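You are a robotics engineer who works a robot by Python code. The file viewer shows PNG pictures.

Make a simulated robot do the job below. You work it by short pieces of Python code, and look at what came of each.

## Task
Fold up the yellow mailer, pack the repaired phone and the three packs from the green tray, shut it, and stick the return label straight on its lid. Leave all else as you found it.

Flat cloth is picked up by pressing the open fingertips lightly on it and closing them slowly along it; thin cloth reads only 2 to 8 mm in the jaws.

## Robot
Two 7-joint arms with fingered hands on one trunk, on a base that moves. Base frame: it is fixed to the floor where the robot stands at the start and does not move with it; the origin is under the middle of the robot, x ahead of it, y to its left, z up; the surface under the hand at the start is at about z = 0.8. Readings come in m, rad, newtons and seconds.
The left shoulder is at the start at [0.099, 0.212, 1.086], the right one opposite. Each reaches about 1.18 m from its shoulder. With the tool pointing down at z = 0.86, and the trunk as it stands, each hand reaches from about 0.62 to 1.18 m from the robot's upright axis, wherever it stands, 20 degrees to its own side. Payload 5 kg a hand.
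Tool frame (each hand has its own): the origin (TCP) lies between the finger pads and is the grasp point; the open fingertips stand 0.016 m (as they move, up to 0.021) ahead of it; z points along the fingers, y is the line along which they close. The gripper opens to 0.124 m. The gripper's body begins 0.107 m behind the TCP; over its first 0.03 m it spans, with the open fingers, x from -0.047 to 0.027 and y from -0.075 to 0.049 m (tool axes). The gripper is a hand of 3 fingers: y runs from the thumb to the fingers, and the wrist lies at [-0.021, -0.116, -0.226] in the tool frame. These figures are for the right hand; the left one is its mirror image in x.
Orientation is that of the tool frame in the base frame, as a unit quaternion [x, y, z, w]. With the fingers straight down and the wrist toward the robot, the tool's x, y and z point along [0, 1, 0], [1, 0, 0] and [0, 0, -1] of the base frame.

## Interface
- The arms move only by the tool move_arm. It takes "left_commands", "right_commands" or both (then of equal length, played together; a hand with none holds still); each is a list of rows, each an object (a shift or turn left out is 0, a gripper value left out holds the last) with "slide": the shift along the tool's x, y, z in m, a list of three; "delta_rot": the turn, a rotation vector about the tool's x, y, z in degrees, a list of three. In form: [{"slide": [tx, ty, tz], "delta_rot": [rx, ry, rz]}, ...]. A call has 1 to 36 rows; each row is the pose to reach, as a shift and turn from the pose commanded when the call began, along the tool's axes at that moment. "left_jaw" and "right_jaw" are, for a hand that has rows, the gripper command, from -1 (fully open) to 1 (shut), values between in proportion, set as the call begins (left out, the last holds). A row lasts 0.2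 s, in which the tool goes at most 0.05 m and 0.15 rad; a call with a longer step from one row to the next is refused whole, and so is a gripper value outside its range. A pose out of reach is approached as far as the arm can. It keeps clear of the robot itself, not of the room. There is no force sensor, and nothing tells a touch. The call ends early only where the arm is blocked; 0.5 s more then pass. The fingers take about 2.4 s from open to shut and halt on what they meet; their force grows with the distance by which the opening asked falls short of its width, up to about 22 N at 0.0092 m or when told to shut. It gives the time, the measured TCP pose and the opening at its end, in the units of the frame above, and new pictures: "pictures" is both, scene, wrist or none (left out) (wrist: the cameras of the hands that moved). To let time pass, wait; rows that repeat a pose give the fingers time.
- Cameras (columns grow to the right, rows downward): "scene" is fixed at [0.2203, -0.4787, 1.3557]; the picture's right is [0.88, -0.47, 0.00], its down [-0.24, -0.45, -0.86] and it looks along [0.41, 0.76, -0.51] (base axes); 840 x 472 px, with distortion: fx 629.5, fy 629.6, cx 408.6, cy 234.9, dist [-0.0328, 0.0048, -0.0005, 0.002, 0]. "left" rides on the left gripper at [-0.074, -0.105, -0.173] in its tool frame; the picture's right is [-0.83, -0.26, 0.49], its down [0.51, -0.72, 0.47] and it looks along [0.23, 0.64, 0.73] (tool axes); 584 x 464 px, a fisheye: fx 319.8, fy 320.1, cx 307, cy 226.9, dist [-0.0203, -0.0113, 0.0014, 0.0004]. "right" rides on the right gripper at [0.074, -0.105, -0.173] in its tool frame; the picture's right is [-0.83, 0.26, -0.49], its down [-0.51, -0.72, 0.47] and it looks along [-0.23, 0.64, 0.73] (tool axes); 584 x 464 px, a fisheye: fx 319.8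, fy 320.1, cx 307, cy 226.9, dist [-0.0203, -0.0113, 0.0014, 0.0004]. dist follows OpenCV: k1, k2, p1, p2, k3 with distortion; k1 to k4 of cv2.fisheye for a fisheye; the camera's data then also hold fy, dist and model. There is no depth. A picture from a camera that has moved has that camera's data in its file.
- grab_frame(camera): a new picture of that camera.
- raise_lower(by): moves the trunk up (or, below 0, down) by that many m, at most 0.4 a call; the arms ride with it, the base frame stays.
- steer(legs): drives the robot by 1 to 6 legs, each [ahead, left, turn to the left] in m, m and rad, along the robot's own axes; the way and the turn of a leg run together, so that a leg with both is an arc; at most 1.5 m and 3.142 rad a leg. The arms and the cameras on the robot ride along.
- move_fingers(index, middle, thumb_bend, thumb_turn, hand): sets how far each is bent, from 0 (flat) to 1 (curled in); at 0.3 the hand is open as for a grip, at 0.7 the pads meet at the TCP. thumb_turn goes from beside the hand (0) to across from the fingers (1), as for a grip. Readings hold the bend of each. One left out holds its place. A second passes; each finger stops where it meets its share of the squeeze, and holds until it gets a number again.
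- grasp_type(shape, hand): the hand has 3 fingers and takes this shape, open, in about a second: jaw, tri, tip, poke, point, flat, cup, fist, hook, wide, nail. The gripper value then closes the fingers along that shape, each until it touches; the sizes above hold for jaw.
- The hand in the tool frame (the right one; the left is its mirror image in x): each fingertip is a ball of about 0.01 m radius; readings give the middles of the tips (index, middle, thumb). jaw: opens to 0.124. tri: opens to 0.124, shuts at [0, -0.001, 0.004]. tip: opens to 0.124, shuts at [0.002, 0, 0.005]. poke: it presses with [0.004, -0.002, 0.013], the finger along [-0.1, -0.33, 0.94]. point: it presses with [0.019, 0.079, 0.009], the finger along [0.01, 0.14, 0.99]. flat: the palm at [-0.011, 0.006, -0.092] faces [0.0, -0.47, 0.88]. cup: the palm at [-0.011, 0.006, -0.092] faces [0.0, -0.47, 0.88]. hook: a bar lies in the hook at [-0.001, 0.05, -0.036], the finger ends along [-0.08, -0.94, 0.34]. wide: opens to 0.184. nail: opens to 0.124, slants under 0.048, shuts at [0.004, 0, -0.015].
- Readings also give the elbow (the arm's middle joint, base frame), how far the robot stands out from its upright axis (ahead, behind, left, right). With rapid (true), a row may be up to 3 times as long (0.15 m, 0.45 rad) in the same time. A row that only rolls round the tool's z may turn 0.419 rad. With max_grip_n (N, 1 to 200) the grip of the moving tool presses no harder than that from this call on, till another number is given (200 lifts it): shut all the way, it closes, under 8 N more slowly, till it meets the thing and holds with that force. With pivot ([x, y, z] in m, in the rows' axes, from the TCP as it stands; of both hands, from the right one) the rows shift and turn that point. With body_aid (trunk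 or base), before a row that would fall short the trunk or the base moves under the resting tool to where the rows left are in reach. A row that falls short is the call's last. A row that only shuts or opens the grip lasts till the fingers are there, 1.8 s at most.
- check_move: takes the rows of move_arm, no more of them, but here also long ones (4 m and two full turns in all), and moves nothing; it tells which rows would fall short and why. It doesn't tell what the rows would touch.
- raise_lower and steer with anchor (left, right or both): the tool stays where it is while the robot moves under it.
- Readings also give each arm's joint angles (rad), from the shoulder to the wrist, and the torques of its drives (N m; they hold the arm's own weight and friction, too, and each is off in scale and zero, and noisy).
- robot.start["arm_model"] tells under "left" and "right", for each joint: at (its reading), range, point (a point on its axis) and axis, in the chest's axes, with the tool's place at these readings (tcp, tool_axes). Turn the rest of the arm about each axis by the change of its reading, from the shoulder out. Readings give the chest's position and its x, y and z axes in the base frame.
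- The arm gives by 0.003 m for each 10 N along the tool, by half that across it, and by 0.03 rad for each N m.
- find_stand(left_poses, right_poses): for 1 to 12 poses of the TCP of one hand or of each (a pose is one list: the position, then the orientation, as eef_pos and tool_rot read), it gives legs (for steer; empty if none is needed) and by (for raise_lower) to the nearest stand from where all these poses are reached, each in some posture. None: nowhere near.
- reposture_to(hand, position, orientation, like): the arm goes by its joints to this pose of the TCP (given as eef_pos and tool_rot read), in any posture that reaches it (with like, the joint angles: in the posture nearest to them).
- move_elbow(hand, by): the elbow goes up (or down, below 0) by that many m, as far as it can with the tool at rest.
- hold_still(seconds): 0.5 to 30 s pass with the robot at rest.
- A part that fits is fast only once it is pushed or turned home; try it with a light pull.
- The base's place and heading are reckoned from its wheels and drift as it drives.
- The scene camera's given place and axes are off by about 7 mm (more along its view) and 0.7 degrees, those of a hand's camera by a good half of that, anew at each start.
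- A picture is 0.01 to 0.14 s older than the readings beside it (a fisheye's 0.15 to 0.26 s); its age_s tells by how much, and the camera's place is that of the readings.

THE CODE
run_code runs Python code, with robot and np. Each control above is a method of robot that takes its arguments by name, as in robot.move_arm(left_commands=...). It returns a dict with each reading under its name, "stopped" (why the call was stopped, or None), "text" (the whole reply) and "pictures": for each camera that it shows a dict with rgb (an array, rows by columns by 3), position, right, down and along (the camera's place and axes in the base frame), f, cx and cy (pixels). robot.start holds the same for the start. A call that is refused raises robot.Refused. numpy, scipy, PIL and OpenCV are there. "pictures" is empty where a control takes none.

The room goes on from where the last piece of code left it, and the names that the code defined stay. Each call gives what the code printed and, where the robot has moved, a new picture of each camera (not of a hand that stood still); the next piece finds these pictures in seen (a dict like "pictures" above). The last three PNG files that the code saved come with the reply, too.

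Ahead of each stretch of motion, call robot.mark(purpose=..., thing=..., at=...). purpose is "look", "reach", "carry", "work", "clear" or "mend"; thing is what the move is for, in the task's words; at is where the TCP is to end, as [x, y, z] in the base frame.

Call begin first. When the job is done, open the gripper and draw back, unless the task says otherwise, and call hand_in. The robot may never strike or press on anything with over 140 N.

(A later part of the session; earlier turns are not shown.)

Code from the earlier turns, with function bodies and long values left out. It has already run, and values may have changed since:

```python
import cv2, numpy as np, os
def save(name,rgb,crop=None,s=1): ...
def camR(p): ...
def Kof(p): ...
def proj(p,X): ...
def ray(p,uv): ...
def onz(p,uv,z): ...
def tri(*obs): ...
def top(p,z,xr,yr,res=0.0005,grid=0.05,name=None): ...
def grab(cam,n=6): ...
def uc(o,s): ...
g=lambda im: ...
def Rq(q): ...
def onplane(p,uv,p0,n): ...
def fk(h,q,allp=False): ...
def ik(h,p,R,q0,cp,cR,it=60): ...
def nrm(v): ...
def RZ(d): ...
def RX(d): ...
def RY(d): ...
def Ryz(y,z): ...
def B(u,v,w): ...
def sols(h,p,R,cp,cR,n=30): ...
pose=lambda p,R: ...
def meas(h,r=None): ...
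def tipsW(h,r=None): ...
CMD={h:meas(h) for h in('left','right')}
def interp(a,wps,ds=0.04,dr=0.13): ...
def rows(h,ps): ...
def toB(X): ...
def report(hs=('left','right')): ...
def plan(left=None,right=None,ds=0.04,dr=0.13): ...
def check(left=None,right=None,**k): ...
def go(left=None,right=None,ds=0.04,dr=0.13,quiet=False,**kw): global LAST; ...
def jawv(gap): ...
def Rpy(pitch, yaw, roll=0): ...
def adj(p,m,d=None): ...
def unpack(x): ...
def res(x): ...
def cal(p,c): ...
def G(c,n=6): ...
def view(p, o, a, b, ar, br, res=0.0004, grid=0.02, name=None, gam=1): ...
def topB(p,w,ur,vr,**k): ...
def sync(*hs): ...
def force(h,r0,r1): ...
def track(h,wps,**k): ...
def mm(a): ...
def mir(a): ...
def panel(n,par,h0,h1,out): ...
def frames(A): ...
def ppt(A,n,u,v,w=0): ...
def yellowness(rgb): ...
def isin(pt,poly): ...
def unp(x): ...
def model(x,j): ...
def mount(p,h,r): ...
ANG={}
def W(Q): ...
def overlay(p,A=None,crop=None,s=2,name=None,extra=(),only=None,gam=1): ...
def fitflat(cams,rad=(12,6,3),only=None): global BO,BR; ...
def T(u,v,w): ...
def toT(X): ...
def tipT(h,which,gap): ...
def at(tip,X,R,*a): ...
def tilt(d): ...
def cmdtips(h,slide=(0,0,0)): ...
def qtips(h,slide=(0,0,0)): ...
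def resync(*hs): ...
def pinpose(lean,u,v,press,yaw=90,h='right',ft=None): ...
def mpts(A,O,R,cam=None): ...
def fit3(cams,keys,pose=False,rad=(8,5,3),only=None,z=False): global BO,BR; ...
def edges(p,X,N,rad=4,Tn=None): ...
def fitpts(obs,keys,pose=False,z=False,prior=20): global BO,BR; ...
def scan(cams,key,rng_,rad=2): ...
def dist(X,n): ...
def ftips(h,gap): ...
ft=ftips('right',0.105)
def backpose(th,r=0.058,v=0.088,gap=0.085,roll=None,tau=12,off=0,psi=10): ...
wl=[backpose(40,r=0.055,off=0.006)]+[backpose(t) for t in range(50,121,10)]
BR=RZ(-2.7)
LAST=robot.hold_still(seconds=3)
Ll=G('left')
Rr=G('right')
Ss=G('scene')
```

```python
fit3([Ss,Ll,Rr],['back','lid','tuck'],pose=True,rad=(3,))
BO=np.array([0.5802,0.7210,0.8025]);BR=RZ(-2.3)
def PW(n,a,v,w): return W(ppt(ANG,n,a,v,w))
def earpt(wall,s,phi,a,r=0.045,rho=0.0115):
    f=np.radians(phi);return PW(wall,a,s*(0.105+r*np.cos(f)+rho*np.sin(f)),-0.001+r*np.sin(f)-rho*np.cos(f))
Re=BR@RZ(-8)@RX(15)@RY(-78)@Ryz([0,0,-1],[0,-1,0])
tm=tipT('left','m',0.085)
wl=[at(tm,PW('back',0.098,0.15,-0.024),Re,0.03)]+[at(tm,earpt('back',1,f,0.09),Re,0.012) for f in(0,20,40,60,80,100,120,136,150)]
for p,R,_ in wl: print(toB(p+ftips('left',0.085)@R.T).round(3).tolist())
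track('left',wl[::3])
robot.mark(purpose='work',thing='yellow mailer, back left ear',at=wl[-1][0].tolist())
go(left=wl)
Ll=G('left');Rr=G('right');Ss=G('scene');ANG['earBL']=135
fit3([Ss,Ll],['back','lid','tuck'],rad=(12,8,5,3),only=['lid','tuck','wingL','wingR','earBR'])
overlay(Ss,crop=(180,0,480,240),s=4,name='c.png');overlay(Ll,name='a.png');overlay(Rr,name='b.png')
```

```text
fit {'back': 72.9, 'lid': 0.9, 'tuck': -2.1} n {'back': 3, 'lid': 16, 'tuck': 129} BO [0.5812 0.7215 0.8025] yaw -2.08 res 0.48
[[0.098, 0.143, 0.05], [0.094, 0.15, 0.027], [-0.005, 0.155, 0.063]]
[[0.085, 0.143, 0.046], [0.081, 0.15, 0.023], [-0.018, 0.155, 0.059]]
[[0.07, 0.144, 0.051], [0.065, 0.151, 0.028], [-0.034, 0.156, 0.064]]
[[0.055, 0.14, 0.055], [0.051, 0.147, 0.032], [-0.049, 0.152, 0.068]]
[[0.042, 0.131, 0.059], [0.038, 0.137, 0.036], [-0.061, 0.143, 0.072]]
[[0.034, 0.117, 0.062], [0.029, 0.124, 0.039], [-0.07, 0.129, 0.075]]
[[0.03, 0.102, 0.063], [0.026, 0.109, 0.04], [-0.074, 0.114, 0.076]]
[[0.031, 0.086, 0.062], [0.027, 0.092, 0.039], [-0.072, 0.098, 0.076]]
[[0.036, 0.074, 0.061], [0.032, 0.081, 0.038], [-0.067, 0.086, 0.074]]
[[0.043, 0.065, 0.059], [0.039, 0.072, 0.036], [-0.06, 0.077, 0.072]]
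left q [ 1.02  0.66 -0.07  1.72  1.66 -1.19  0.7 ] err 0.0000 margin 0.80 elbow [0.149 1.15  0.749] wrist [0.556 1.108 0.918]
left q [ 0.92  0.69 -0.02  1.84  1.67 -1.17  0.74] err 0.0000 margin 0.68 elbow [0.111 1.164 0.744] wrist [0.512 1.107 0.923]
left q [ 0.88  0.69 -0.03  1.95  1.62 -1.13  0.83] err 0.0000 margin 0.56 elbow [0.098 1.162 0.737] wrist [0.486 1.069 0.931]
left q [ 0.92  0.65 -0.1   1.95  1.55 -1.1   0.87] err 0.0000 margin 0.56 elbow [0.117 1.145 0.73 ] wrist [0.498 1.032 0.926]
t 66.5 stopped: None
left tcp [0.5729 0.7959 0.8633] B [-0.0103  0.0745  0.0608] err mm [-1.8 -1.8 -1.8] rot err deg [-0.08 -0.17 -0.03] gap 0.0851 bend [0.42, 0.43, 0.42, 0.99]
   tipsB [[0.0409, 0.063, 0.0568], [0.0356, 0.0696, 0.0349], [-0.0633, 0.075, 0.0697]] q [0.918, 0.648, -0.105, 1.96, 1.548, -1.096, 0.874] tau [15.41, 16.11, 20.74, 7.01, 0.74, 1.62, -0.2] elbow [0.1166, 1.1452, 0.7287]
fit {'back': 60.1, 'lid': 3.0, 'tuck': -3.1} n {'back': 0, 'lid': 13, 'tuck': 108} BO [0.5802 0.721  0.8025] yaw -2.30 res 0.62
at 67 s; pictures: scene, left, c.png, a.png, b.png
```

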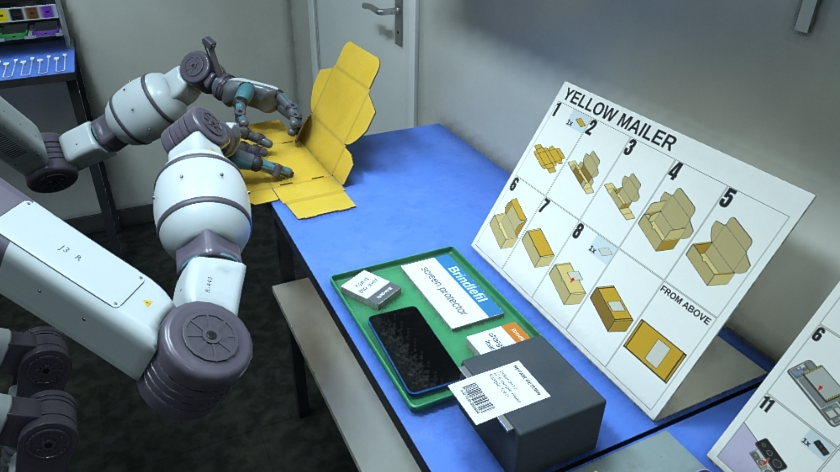

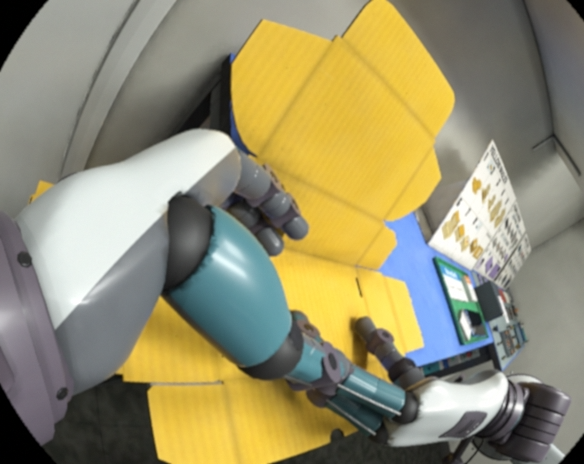

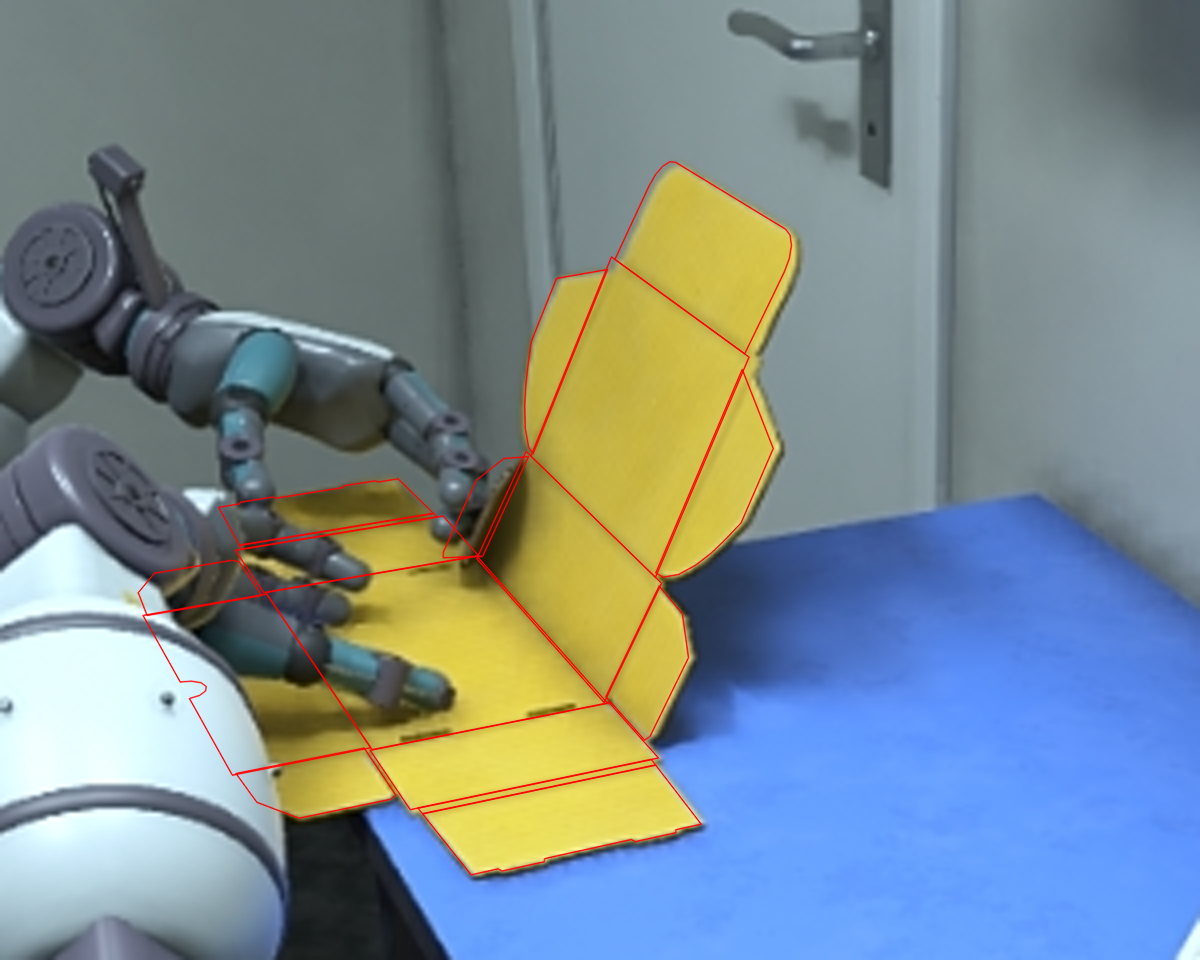

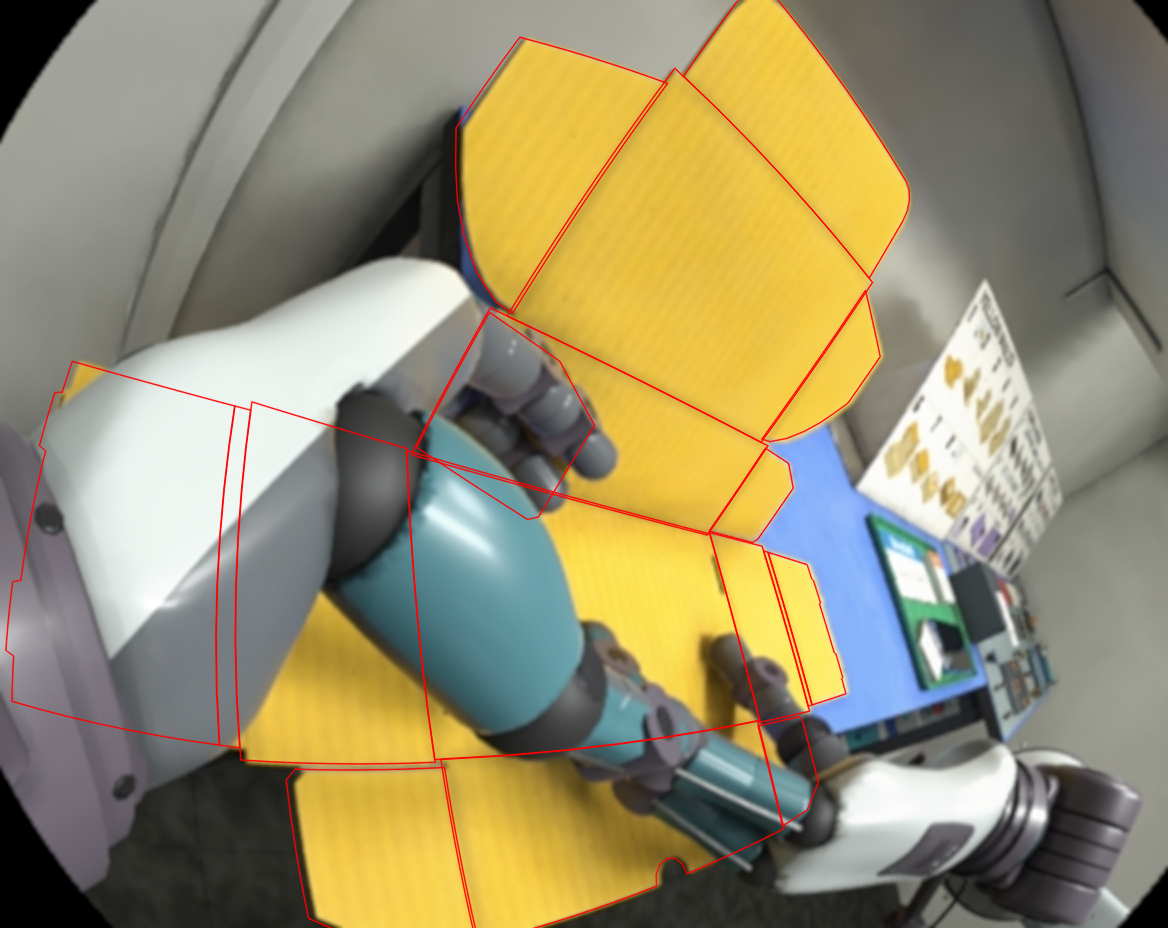

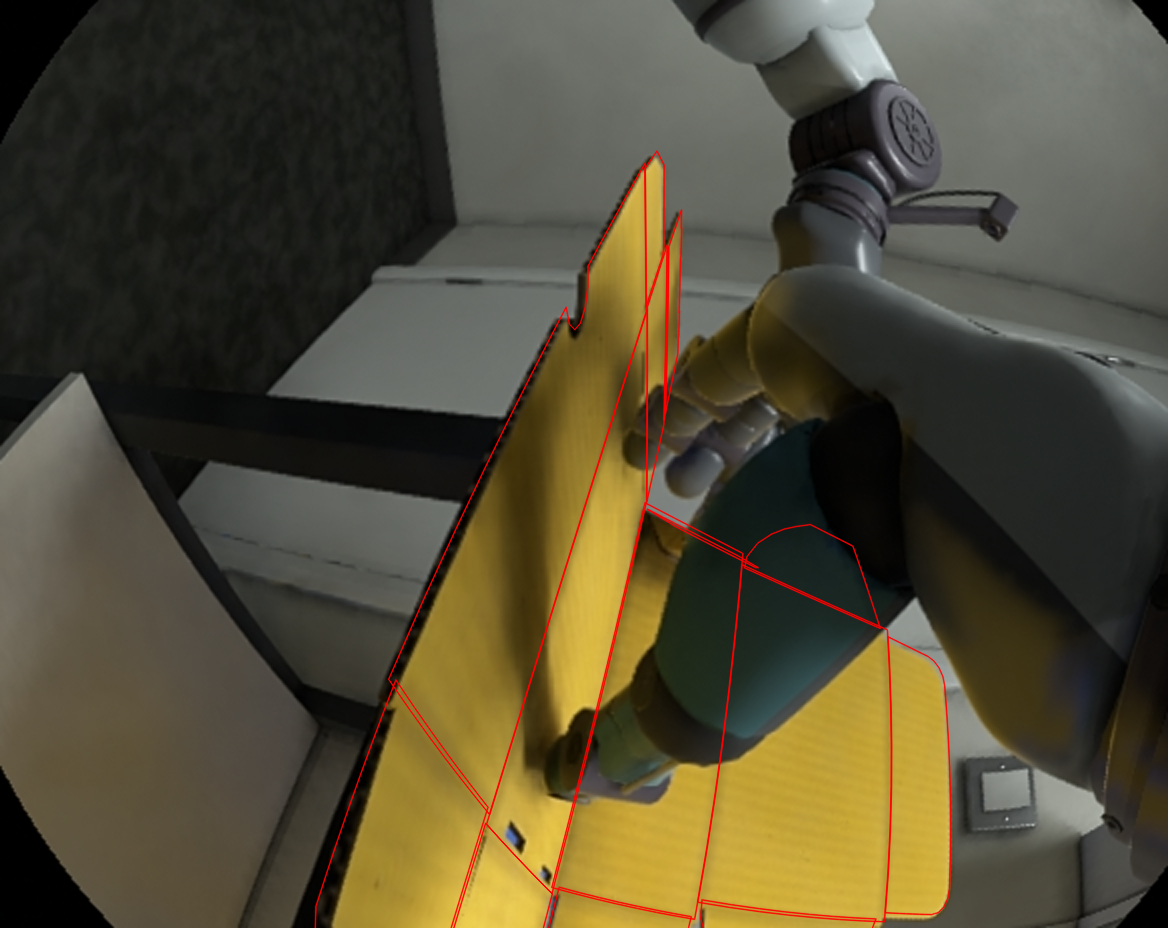

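```python
for a in(140,150,160):
    A=dict(ANG,earBL=a);print(a,((proj(Ss,W([ppt(A,'earBL',0.066,0.162,0),ppt(A,'earBL',0.112,0.163,0)]))-[180,0]+.5)*4).round().tolist(), ((toB(tipsW('left'))[:2]-frames(A)['earBL'][1])@frames(A)['earBL'][0]*1000).round(1).tolist())
save('a.png',Ss['rgb'],(270,100,330,155),14)
```

```text
140 [[451.0, 560.0], [484.0, 485.0]] [[101.4, 167.2, -9.9], [79.8, 158.0, -9.3]]
150 [[467.0, 568.0], [501.0, 493.0]] [[101.4, 164.7, -20.5], [79.8, 155.8, -18.4]]
160 [[483.0, 576.0], [518.0, 502.0]] [[101.4, 160.4, -30.6], [79.8, 152.0, -27.0]]
at 67 s; pictures: a.png
```

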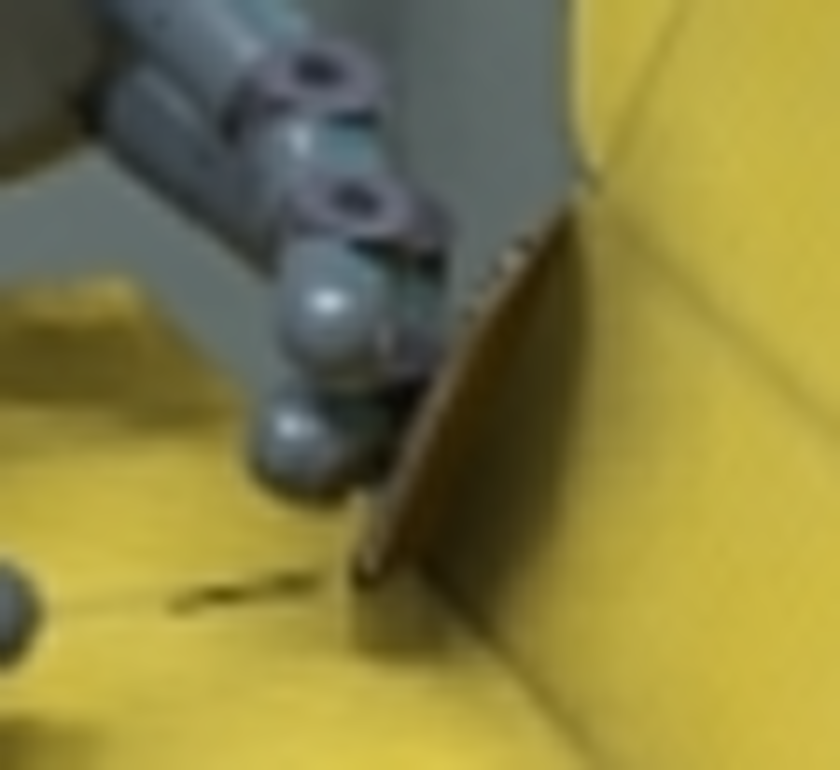

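```python
robot.mark(purpose='clear',thing='yellow mailer, back left ear',at=B(-0.07,0.17,0.09).tolist())
go(left=[at(tm,B(0.005,0.085,0.047),Re,0.015),at(tm,B(-0.025,0.16,0.06),Re,0.03)],quiet=True)
pp=pinpose(0,0.024,-0.075,0.0075,ft=ft);ph=pinpose(0,0.024,-0.075,-0.012,ft=ft)
wr=[(CMD['right'][0]+[0,0,0.022],CMD['right'][1],0.02),ph,pp+(0.007,)]
tf=tipT('left','f',0.085)
wl=[at(tf,B(-0.11,0.17,0.08),BR@Ryz([0.8,-0.2,0.5],[0.2,-0.85,-0.5]),0.012)]
robot.mark(purpose='reach',thing='yellow mailer, base',at=pp[0].tolist())
go(left=wl,right=wr)
Ll=G('left');Rr=G('right');Ss=G('scene');ANG['earBL']=80;ANG['back']=72;ANG['lid']=0;ANG['tuck']=0
fit3([Ss,Ll,Rr],['back','lid','tuck'],pose=True,rad=(8,5,3))
overlay(Ss,crop=(180,0,480,240),s=4,name='c.png');overlay(Ll,name='a.png');overlay(Rr,name='b.png')
```

```text
t 71.7 stopped: None
left tcp [0.4326 0.9071 0.8578] B [-0.1549  0.18    0.0553] err mm [ 0.7  0.7 -0.6] rot err deg [ 0.18 -0.05  0.07] gap 0.0858 bend [0.43, 0.42, 0.42, 0.99]
   tipsB [[-0.116, 0.1643, 0.0871], [-0.1021, 0.1765, 0.0723], [-0.1975, 0.1841, 0.0226]] q [0.445, 0.503, 0.436, 2.217, 1.768, -1.07, -0.136] tau [6.11, 16.72, 14.65, 6.53, 1.1, 1.17, 0.03] elbow [-0.0707, 1.1015, 0.6753]
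right tcp [0.6021 0.7077 0.818 ] B [ 0.0224 -0.0124  0.0155] err mm [-1.6  0.2  7.7] rot err deg [ 0.53 -0.12  0.12] gap 0.1037 bend [0.36, 0.37, 0.36, 0.98]
   tipsB [[0.0134, 0.0494, 0.0114], [0.0371, 0.0479, 0.0131], [0.0225, -0.0768, 0.0112]] q [1.721, 0.473, -1.002, 1.693, 1.475, -1.34, -0.487] tau [32.51, 6.55, 8.37, 2.3, -0.2, -0.38, -0.34] elbow [0.3761, 0.2479, 0.8977]
fit {'back': 48.5, 'lid': 35.7, 'tuck': 1.5} n {'back': 5, 'lid': 8, 'tuck': 8} BO [0.5805 0.7231 0.8025] yaw -2.15 res 0.72
at 72 s; pictures: scene, right, left, c.png, a.png, b.png
```

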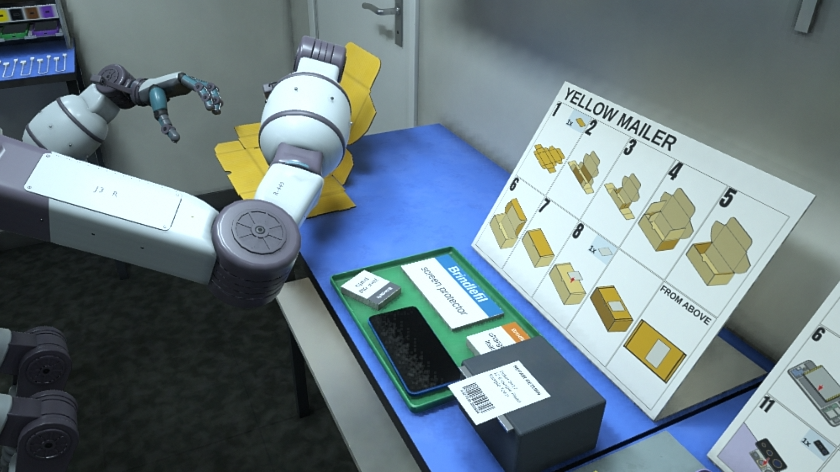

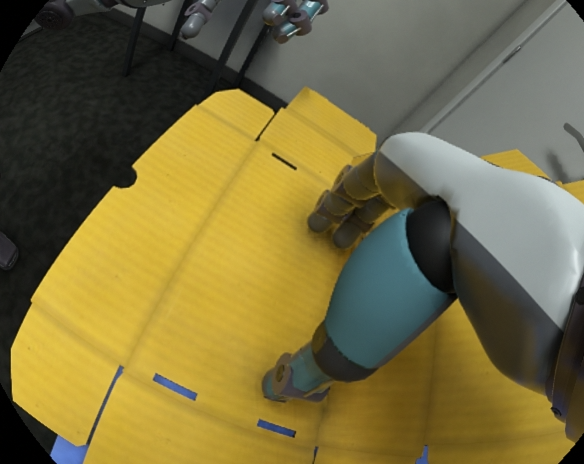

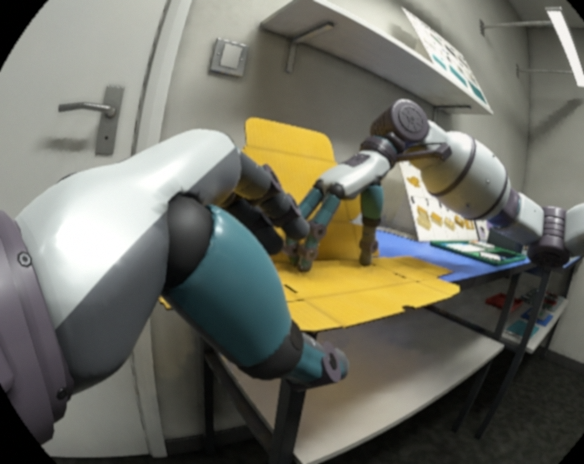

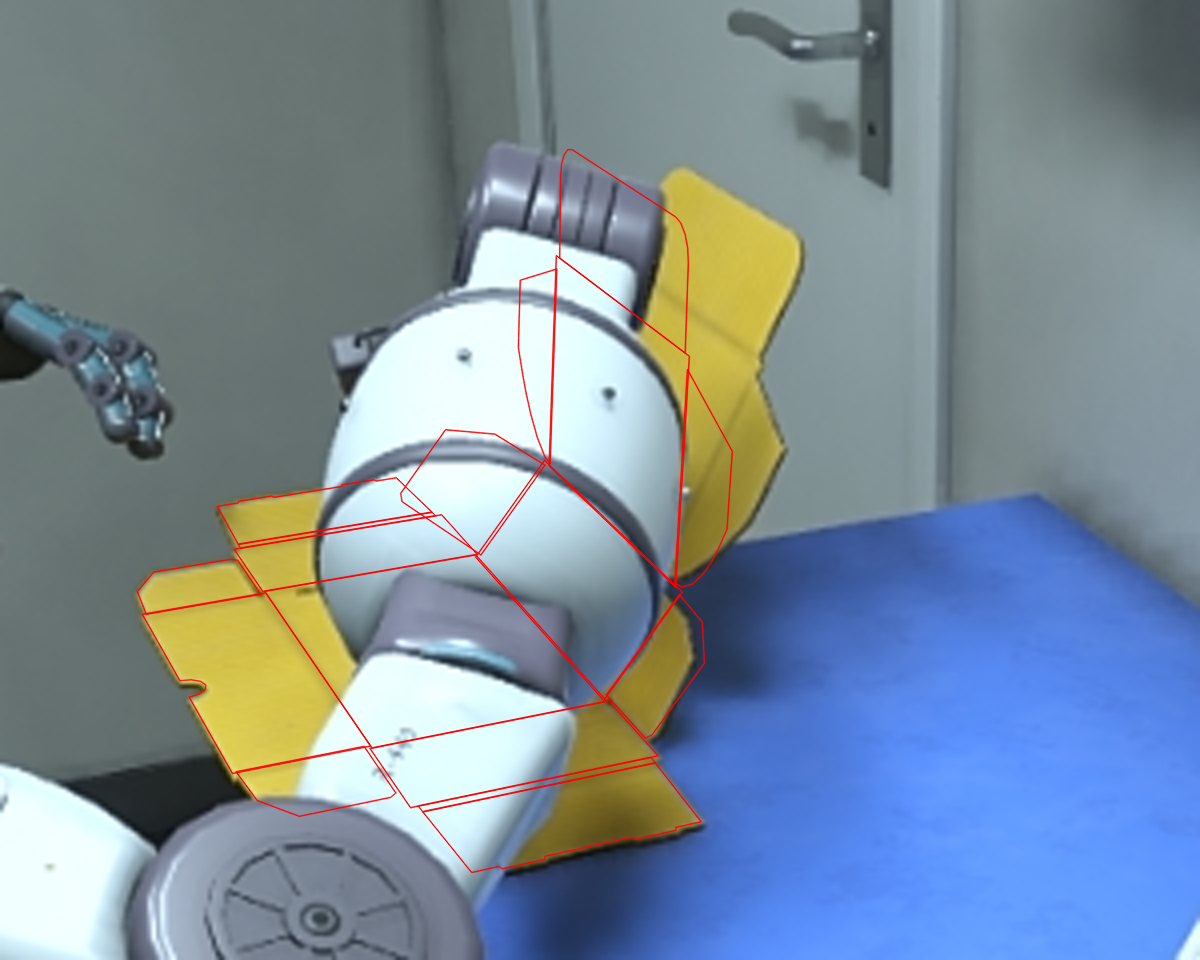

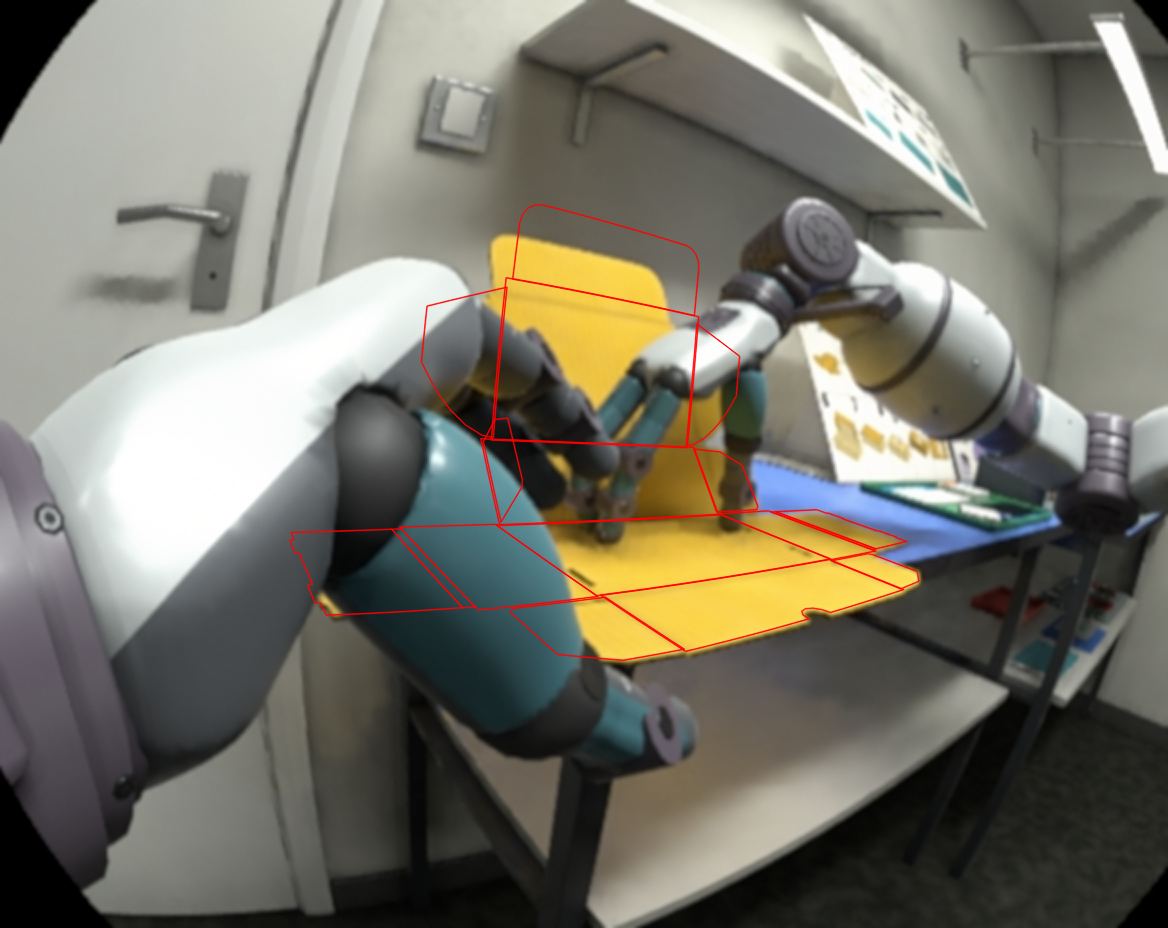

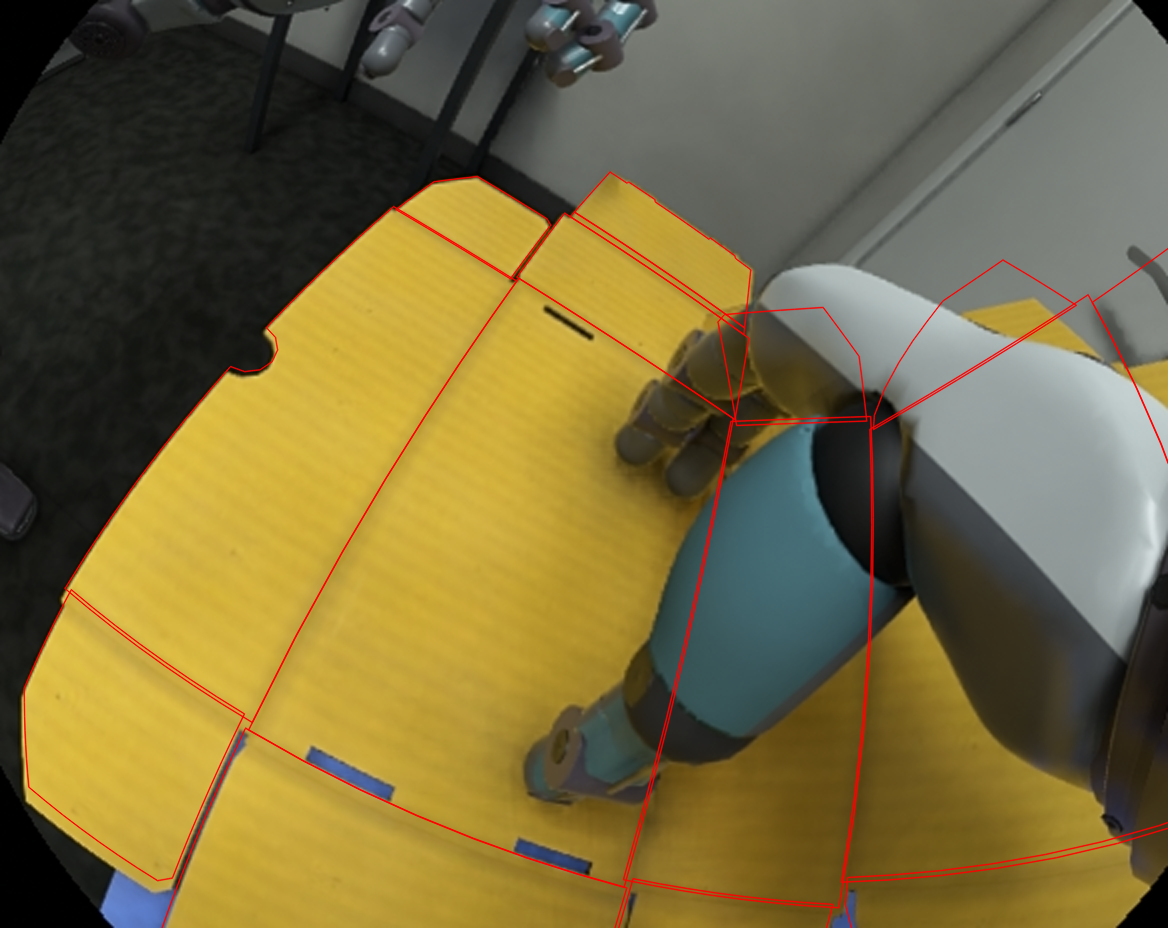

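```python
ANG.update(back=60,lid=0,tuck=0);BO=np.array([0.5805,0.7215,0.8025]);BR=RZ(-2.3)
scan([Ss,Ll,Rr],'back',range(52,72,2));fit3([Ss,Ll,Rr],['back','lid'],pose=True,rad=(4,3))
def frontpose(th,r=0.055,v=0.04,off=0,yaw=-50):
    t=np.radians(th);c=np.array([-0.0615,v,-0.001])+r*np.array([-np.cos(t),0,np.sin(t)])+(0.0115+off)*np.array([-np.sin(t),0,-np.cos(t)])
    return at(tm,W(c),Rpy(np.interp(th,[0,40,90,140],[30,34,50,70]),yaw))
wl0=[at(tm,B(-0.17,0.09,0.02),Rpy(32,-55),0.035),at(tm,B(-0.15,0.05,-0.035),Rpy(30,-50),0.03),frontpose(0,r=0.054,off=0.022)+(0.02,)]
wl1=[frontpose(t)+(0.012,) for t in(0,15,30,45,60,75,90,105,120,132)]
for w in wl0+wl1[::3]: print(toB(w[0]+ftips('left',0.085)@w[1].T).round(3).tolist())
track('left',wl0+wl1[::3]);check(left=wl0+wl1)
```

```text
back 60.0 [467, 474, 484, 519, 588, 504, 437, 422, 416, 388]
fit {'back': 58.6, 'lid': 1.0} n {'back': 4, 'lid': 13} BO [0.5805 0.7229 0.8025] yaw -2.14 res 0.62
[[-0.19, 0.076, 0.02], [-0.17, 0.09, 0.02], [-0.215, 0.127, -0.068]]
[[-0.169, 0.034, -0.035], [-0.15, 0.05, -0.035], [-0.196, 0.08, -0.125]]
[[-0.134, 0.024, -0.034], [-0.115, 0.04, -0.034], [-0.162, 0.07, -0.124]]
[[-0.135, 0.024, -0.012], [-0.116, 0.04, -0.012], [-0.163, 0.07, -0.102]]
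[[-0.127, 0.024, 0.03], [-0.109, 0.04, 0.03], [-0.16, 0.077, -0.055]]
[[-0.092, 0.024, 0.054], [-0.073, 0.04, 0.054], [-0.137, 0.092, -0.012]]
[[-0.052, 0.024, 0.048], [-0.033, 0.04, 0.048], [-0.107, 0.104, 0.007]]
left q [ 0.32  0.23  0.4   2.28  1.83 -1.17 -1.1 ] err 0.0000 margin 0.24 elbow [-0.138  0.981  0.634] wrist [0.264 1.061 0.802]
left q [ 0.28  0.09  0.31  2.22  1.73 -1.1  -1.26] err 0.0000 margin 0.29 elbow [-0.156  0.914  0.626] wrist [0.263 1.006 0.738]
left q [ 0.36  0.09  0.26  2.17  1.69 -1.07 -1.23] err 0.0000 margin 0.34 elbow [-0.122  0.914  0.618] wrist [0.297 0.994 0.738]
left q [ 0.37  0.11  0.27  2.21  1.67 -1.06 -1.17] err 0.0000 margin 0.30 elbow [-0.117  0.92   0.618] wrist [0.296 0.994 0.76 ]
left q [ 0.43  0.19  0.25  2.31  1.52 -1.06 -0.92] err 0.0000 margin 0.20 elbow [-0.086  0.961  0.62 ] wrist [0.303 0.995 0.83 ]
left q [ 0.63  0.35  0.17  2.35  1.27 -1.2  -0.53] err 0.0000 margin 0.16 elbow [0.009 1.032 0.639] wrist [0.343 0.987 0.925]
left q [ 0.88  0.47  0.    2.28  1.12 -1.43 -0.29] err 0.0000 margin 0.23 elbow [0.114 1.078 0.681] wrist [0.403 0.961 0.996]
30 rows: every row is in reach
left fingertips at the last pose, as now bent (base frame): [[0.53, 0.749, 0.85], [0.549, 0.762, 0.851], [0.476, 0.831, 0.809]]
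at 72 s; pictures: scene
```

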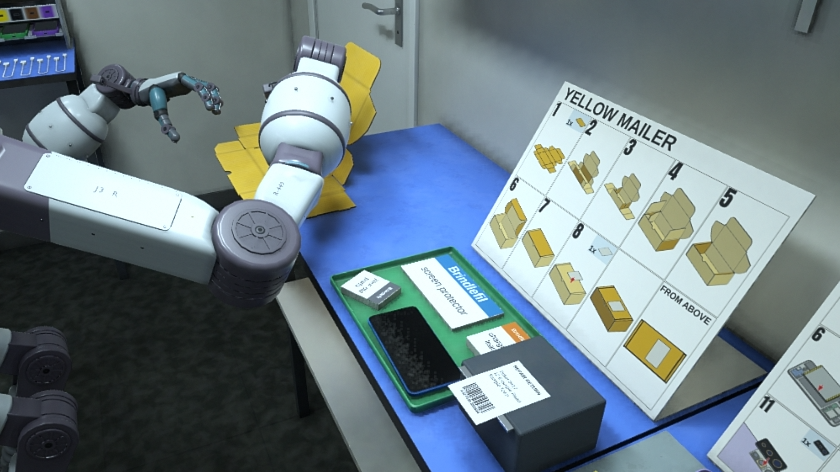

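```python
robot.mark(purpose='reach',thing='yellow mailer, front wall',at=wl0[-1][0].tolist())
go(left=wl0,quiet=True);r0=LAST
robot.mark(purpose='work',thing='yellow mailer, front wall',at=wl1[-1][0].tolist())
go(left=wl1)
Ll=G('left');Rr=G('right');Ss=G('scene');ANG['front']=130
scan([Ss,Ll,Rr],'front',range(116,142,2));fit3([Ss,Ll,Rr],['front','back'],pose=True,rad=(5,3))
overlay(Ss,crop=(180,0,480,240),s=4,name='c.png');overlay(Ll,name='a.png');overlay(Rr,name='b.png');print(dist(tipsW('left'),'front'))
```

```text
t 78.8 stopped: None
left tcp [0.5039 0.7924 0.8366] B [-0.0791  0.0666  0.0341] err mm [-1.7 -1.1  2.4] rot err deg [-0.2  -0.44 -0.13] gap 0.0854 bend [0.43, 0.42, 0.42, 0.99]
   tipsB [[-0.0535, 0.0234, 0.0501], [-0.0361, 0.0394, 0.0499], [-0.1089, 0.1034, 0.0086]] q [0.887, 0.634, -0.087, 2.288, 1.171, -1.269, -0.222] tau [13.76, 14.49, 19.69, 3.73, -0.26, 1.37, 0.04] elbow [0.1074, 1.1415, 0.7226]
front 126.0 [544, 543, 545, 550, 555, 561, 557, 552, 548, 548, 539, 527, 521]
fit {'front': 130.9, 'back': 59.4} n {'front': 129, 'back': 4} BO [0.5831 0.7242 0.8025] yaw -3.18 res 0.78
[[-103.4   21.   -30.8]
 [-114.5   37.3  -17.8]
 [ -34.9   99.9  -46.6]]
at 79 s; pictures: scene, left, c.png, a.png, b.png
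```

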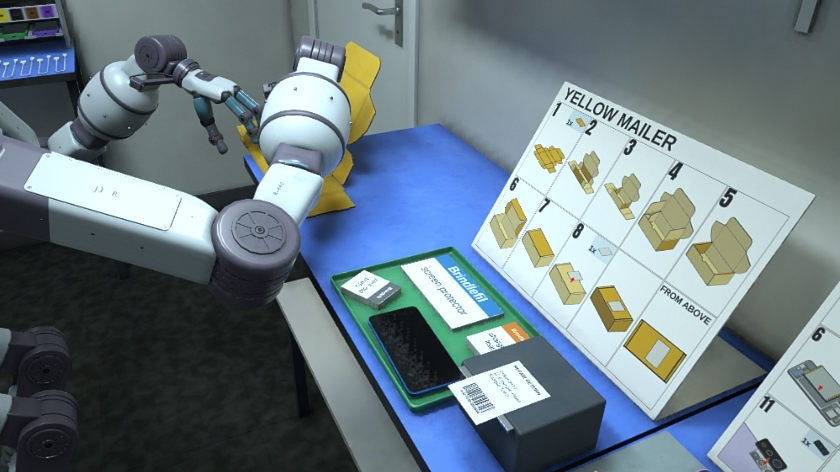

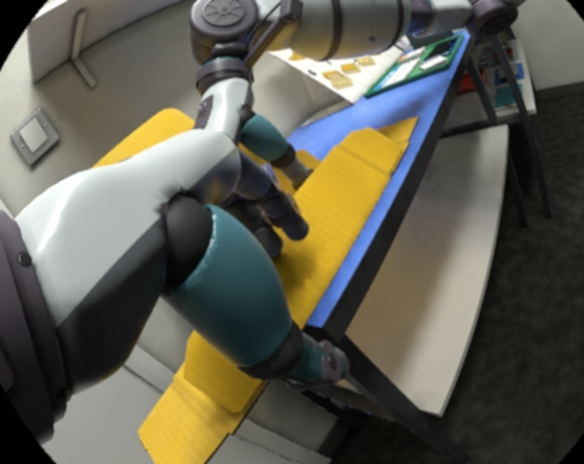

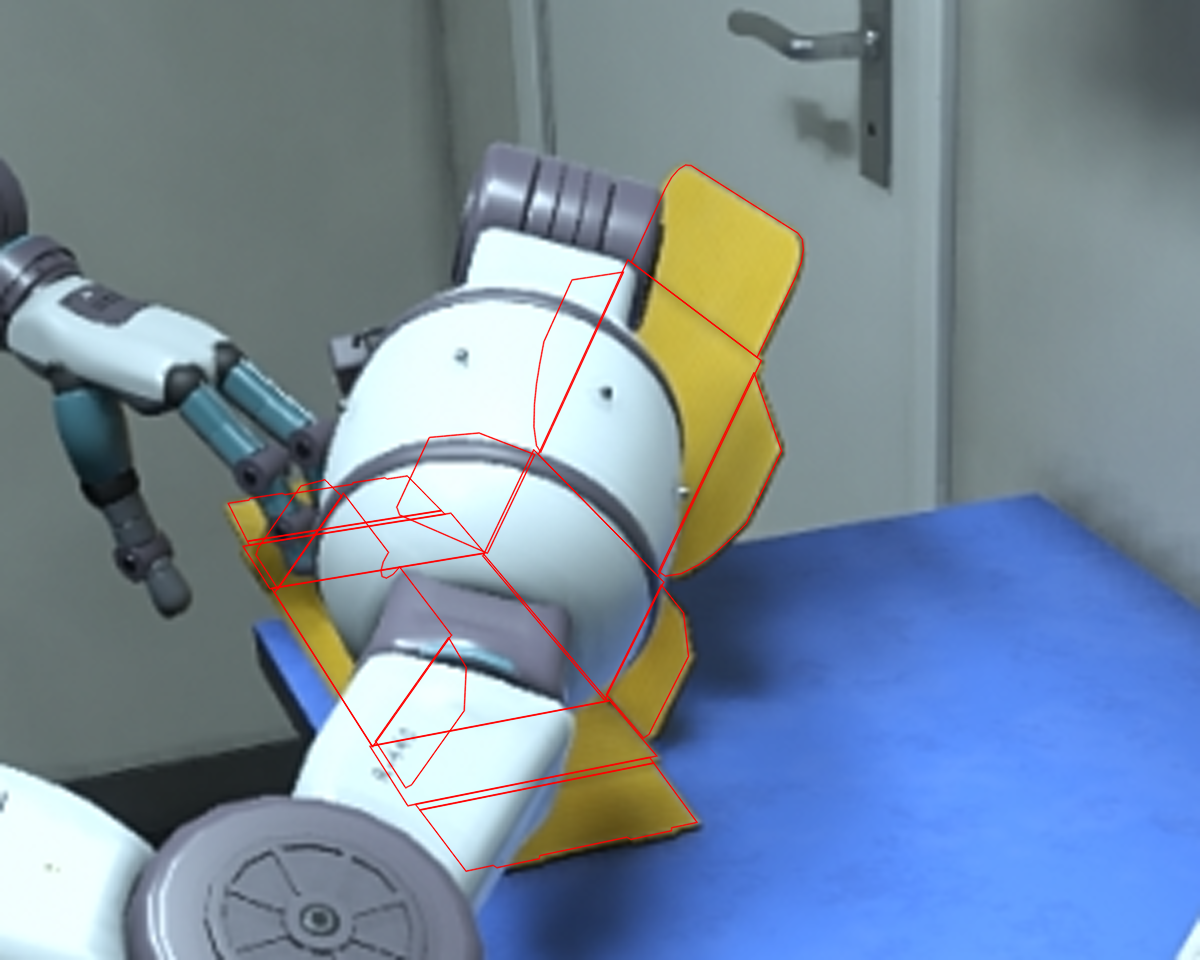

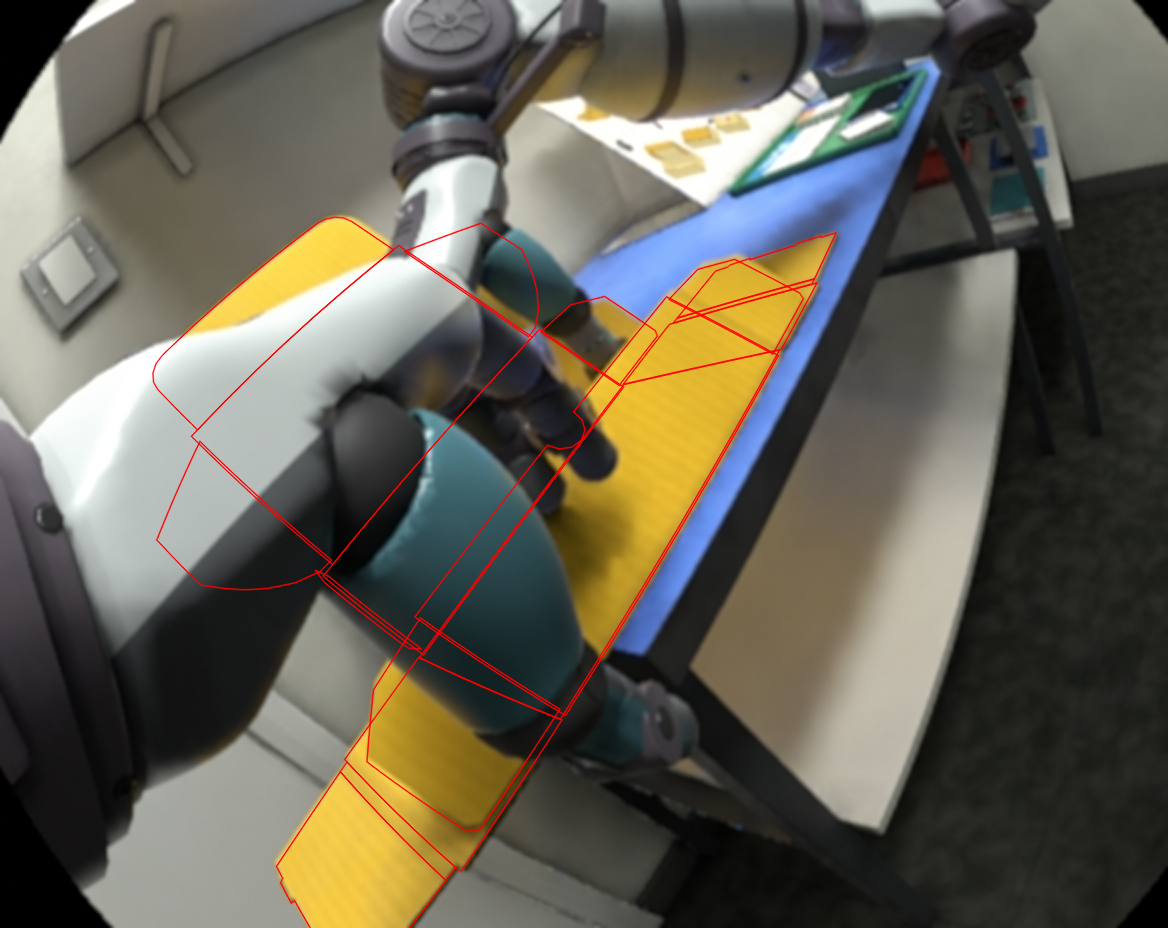

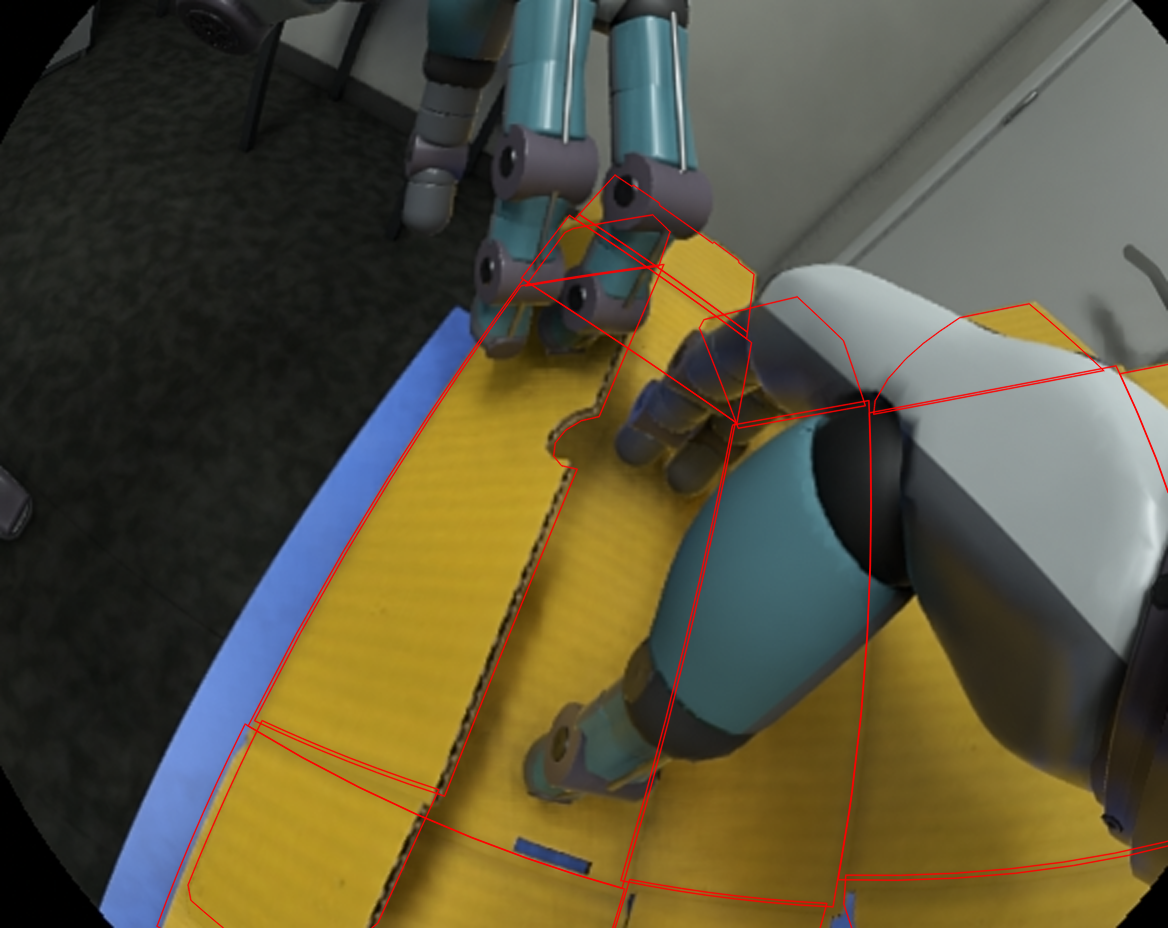

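```python
r0=LAST
go(left=[frontpose(t,r=0.054)+(0.006,) for t in(136,144)]);print(force('left',r0,LAST))
Ll=G('left');Rr=G('right');Ss=G('scene');ANG['front']=142
fit3([Ll],['front'],pose=False,rad=(8,5,3),only=['front','earFR','earFL'])
overlay(Ll,name='a.png');overlay(Rr,name='b.png');print(dist(tipsW('left'),'front'))
```

```text
t 80.2 stopped: None
left tcp [0.5169 0.7952 0.8344] B [-0.0701  0.0672  0.0319] err mm [-0.8 -1.2  4.9] rot err deg [-0.2  -0.51 -0.3 ] gap 0.0841 bend [0.43, 0.44, 0.42, 0.99]
   tipsB [[-0.0441, 0.0233, 0.0451], [-0.0277, 0.0396, 0.0455], [-0.1006, 0.1051, 0.009]] q [0.948, 0.644, -0.131, 2.239, 1.185, -1.307, -0.23] tau [13.75, 15.05, 19.98, 2.42, -1.07, 1.32, -0.07] elbow [0.1252, 1.1443, 0.7304]
[ 2.6  1.2 -1.5]
fit {'front': 137.5} n {'front': 54} BO [0.5831 0.7242 0.8025] yaw -3.18 res 0.63
[[-105.6   23.3  -23.4]
 [-117.9   39.6  -12.6]
 [ -39.5  105.1  -35. ]]
at 80 s; pictures: scene, right, left, a.png, b.png
```

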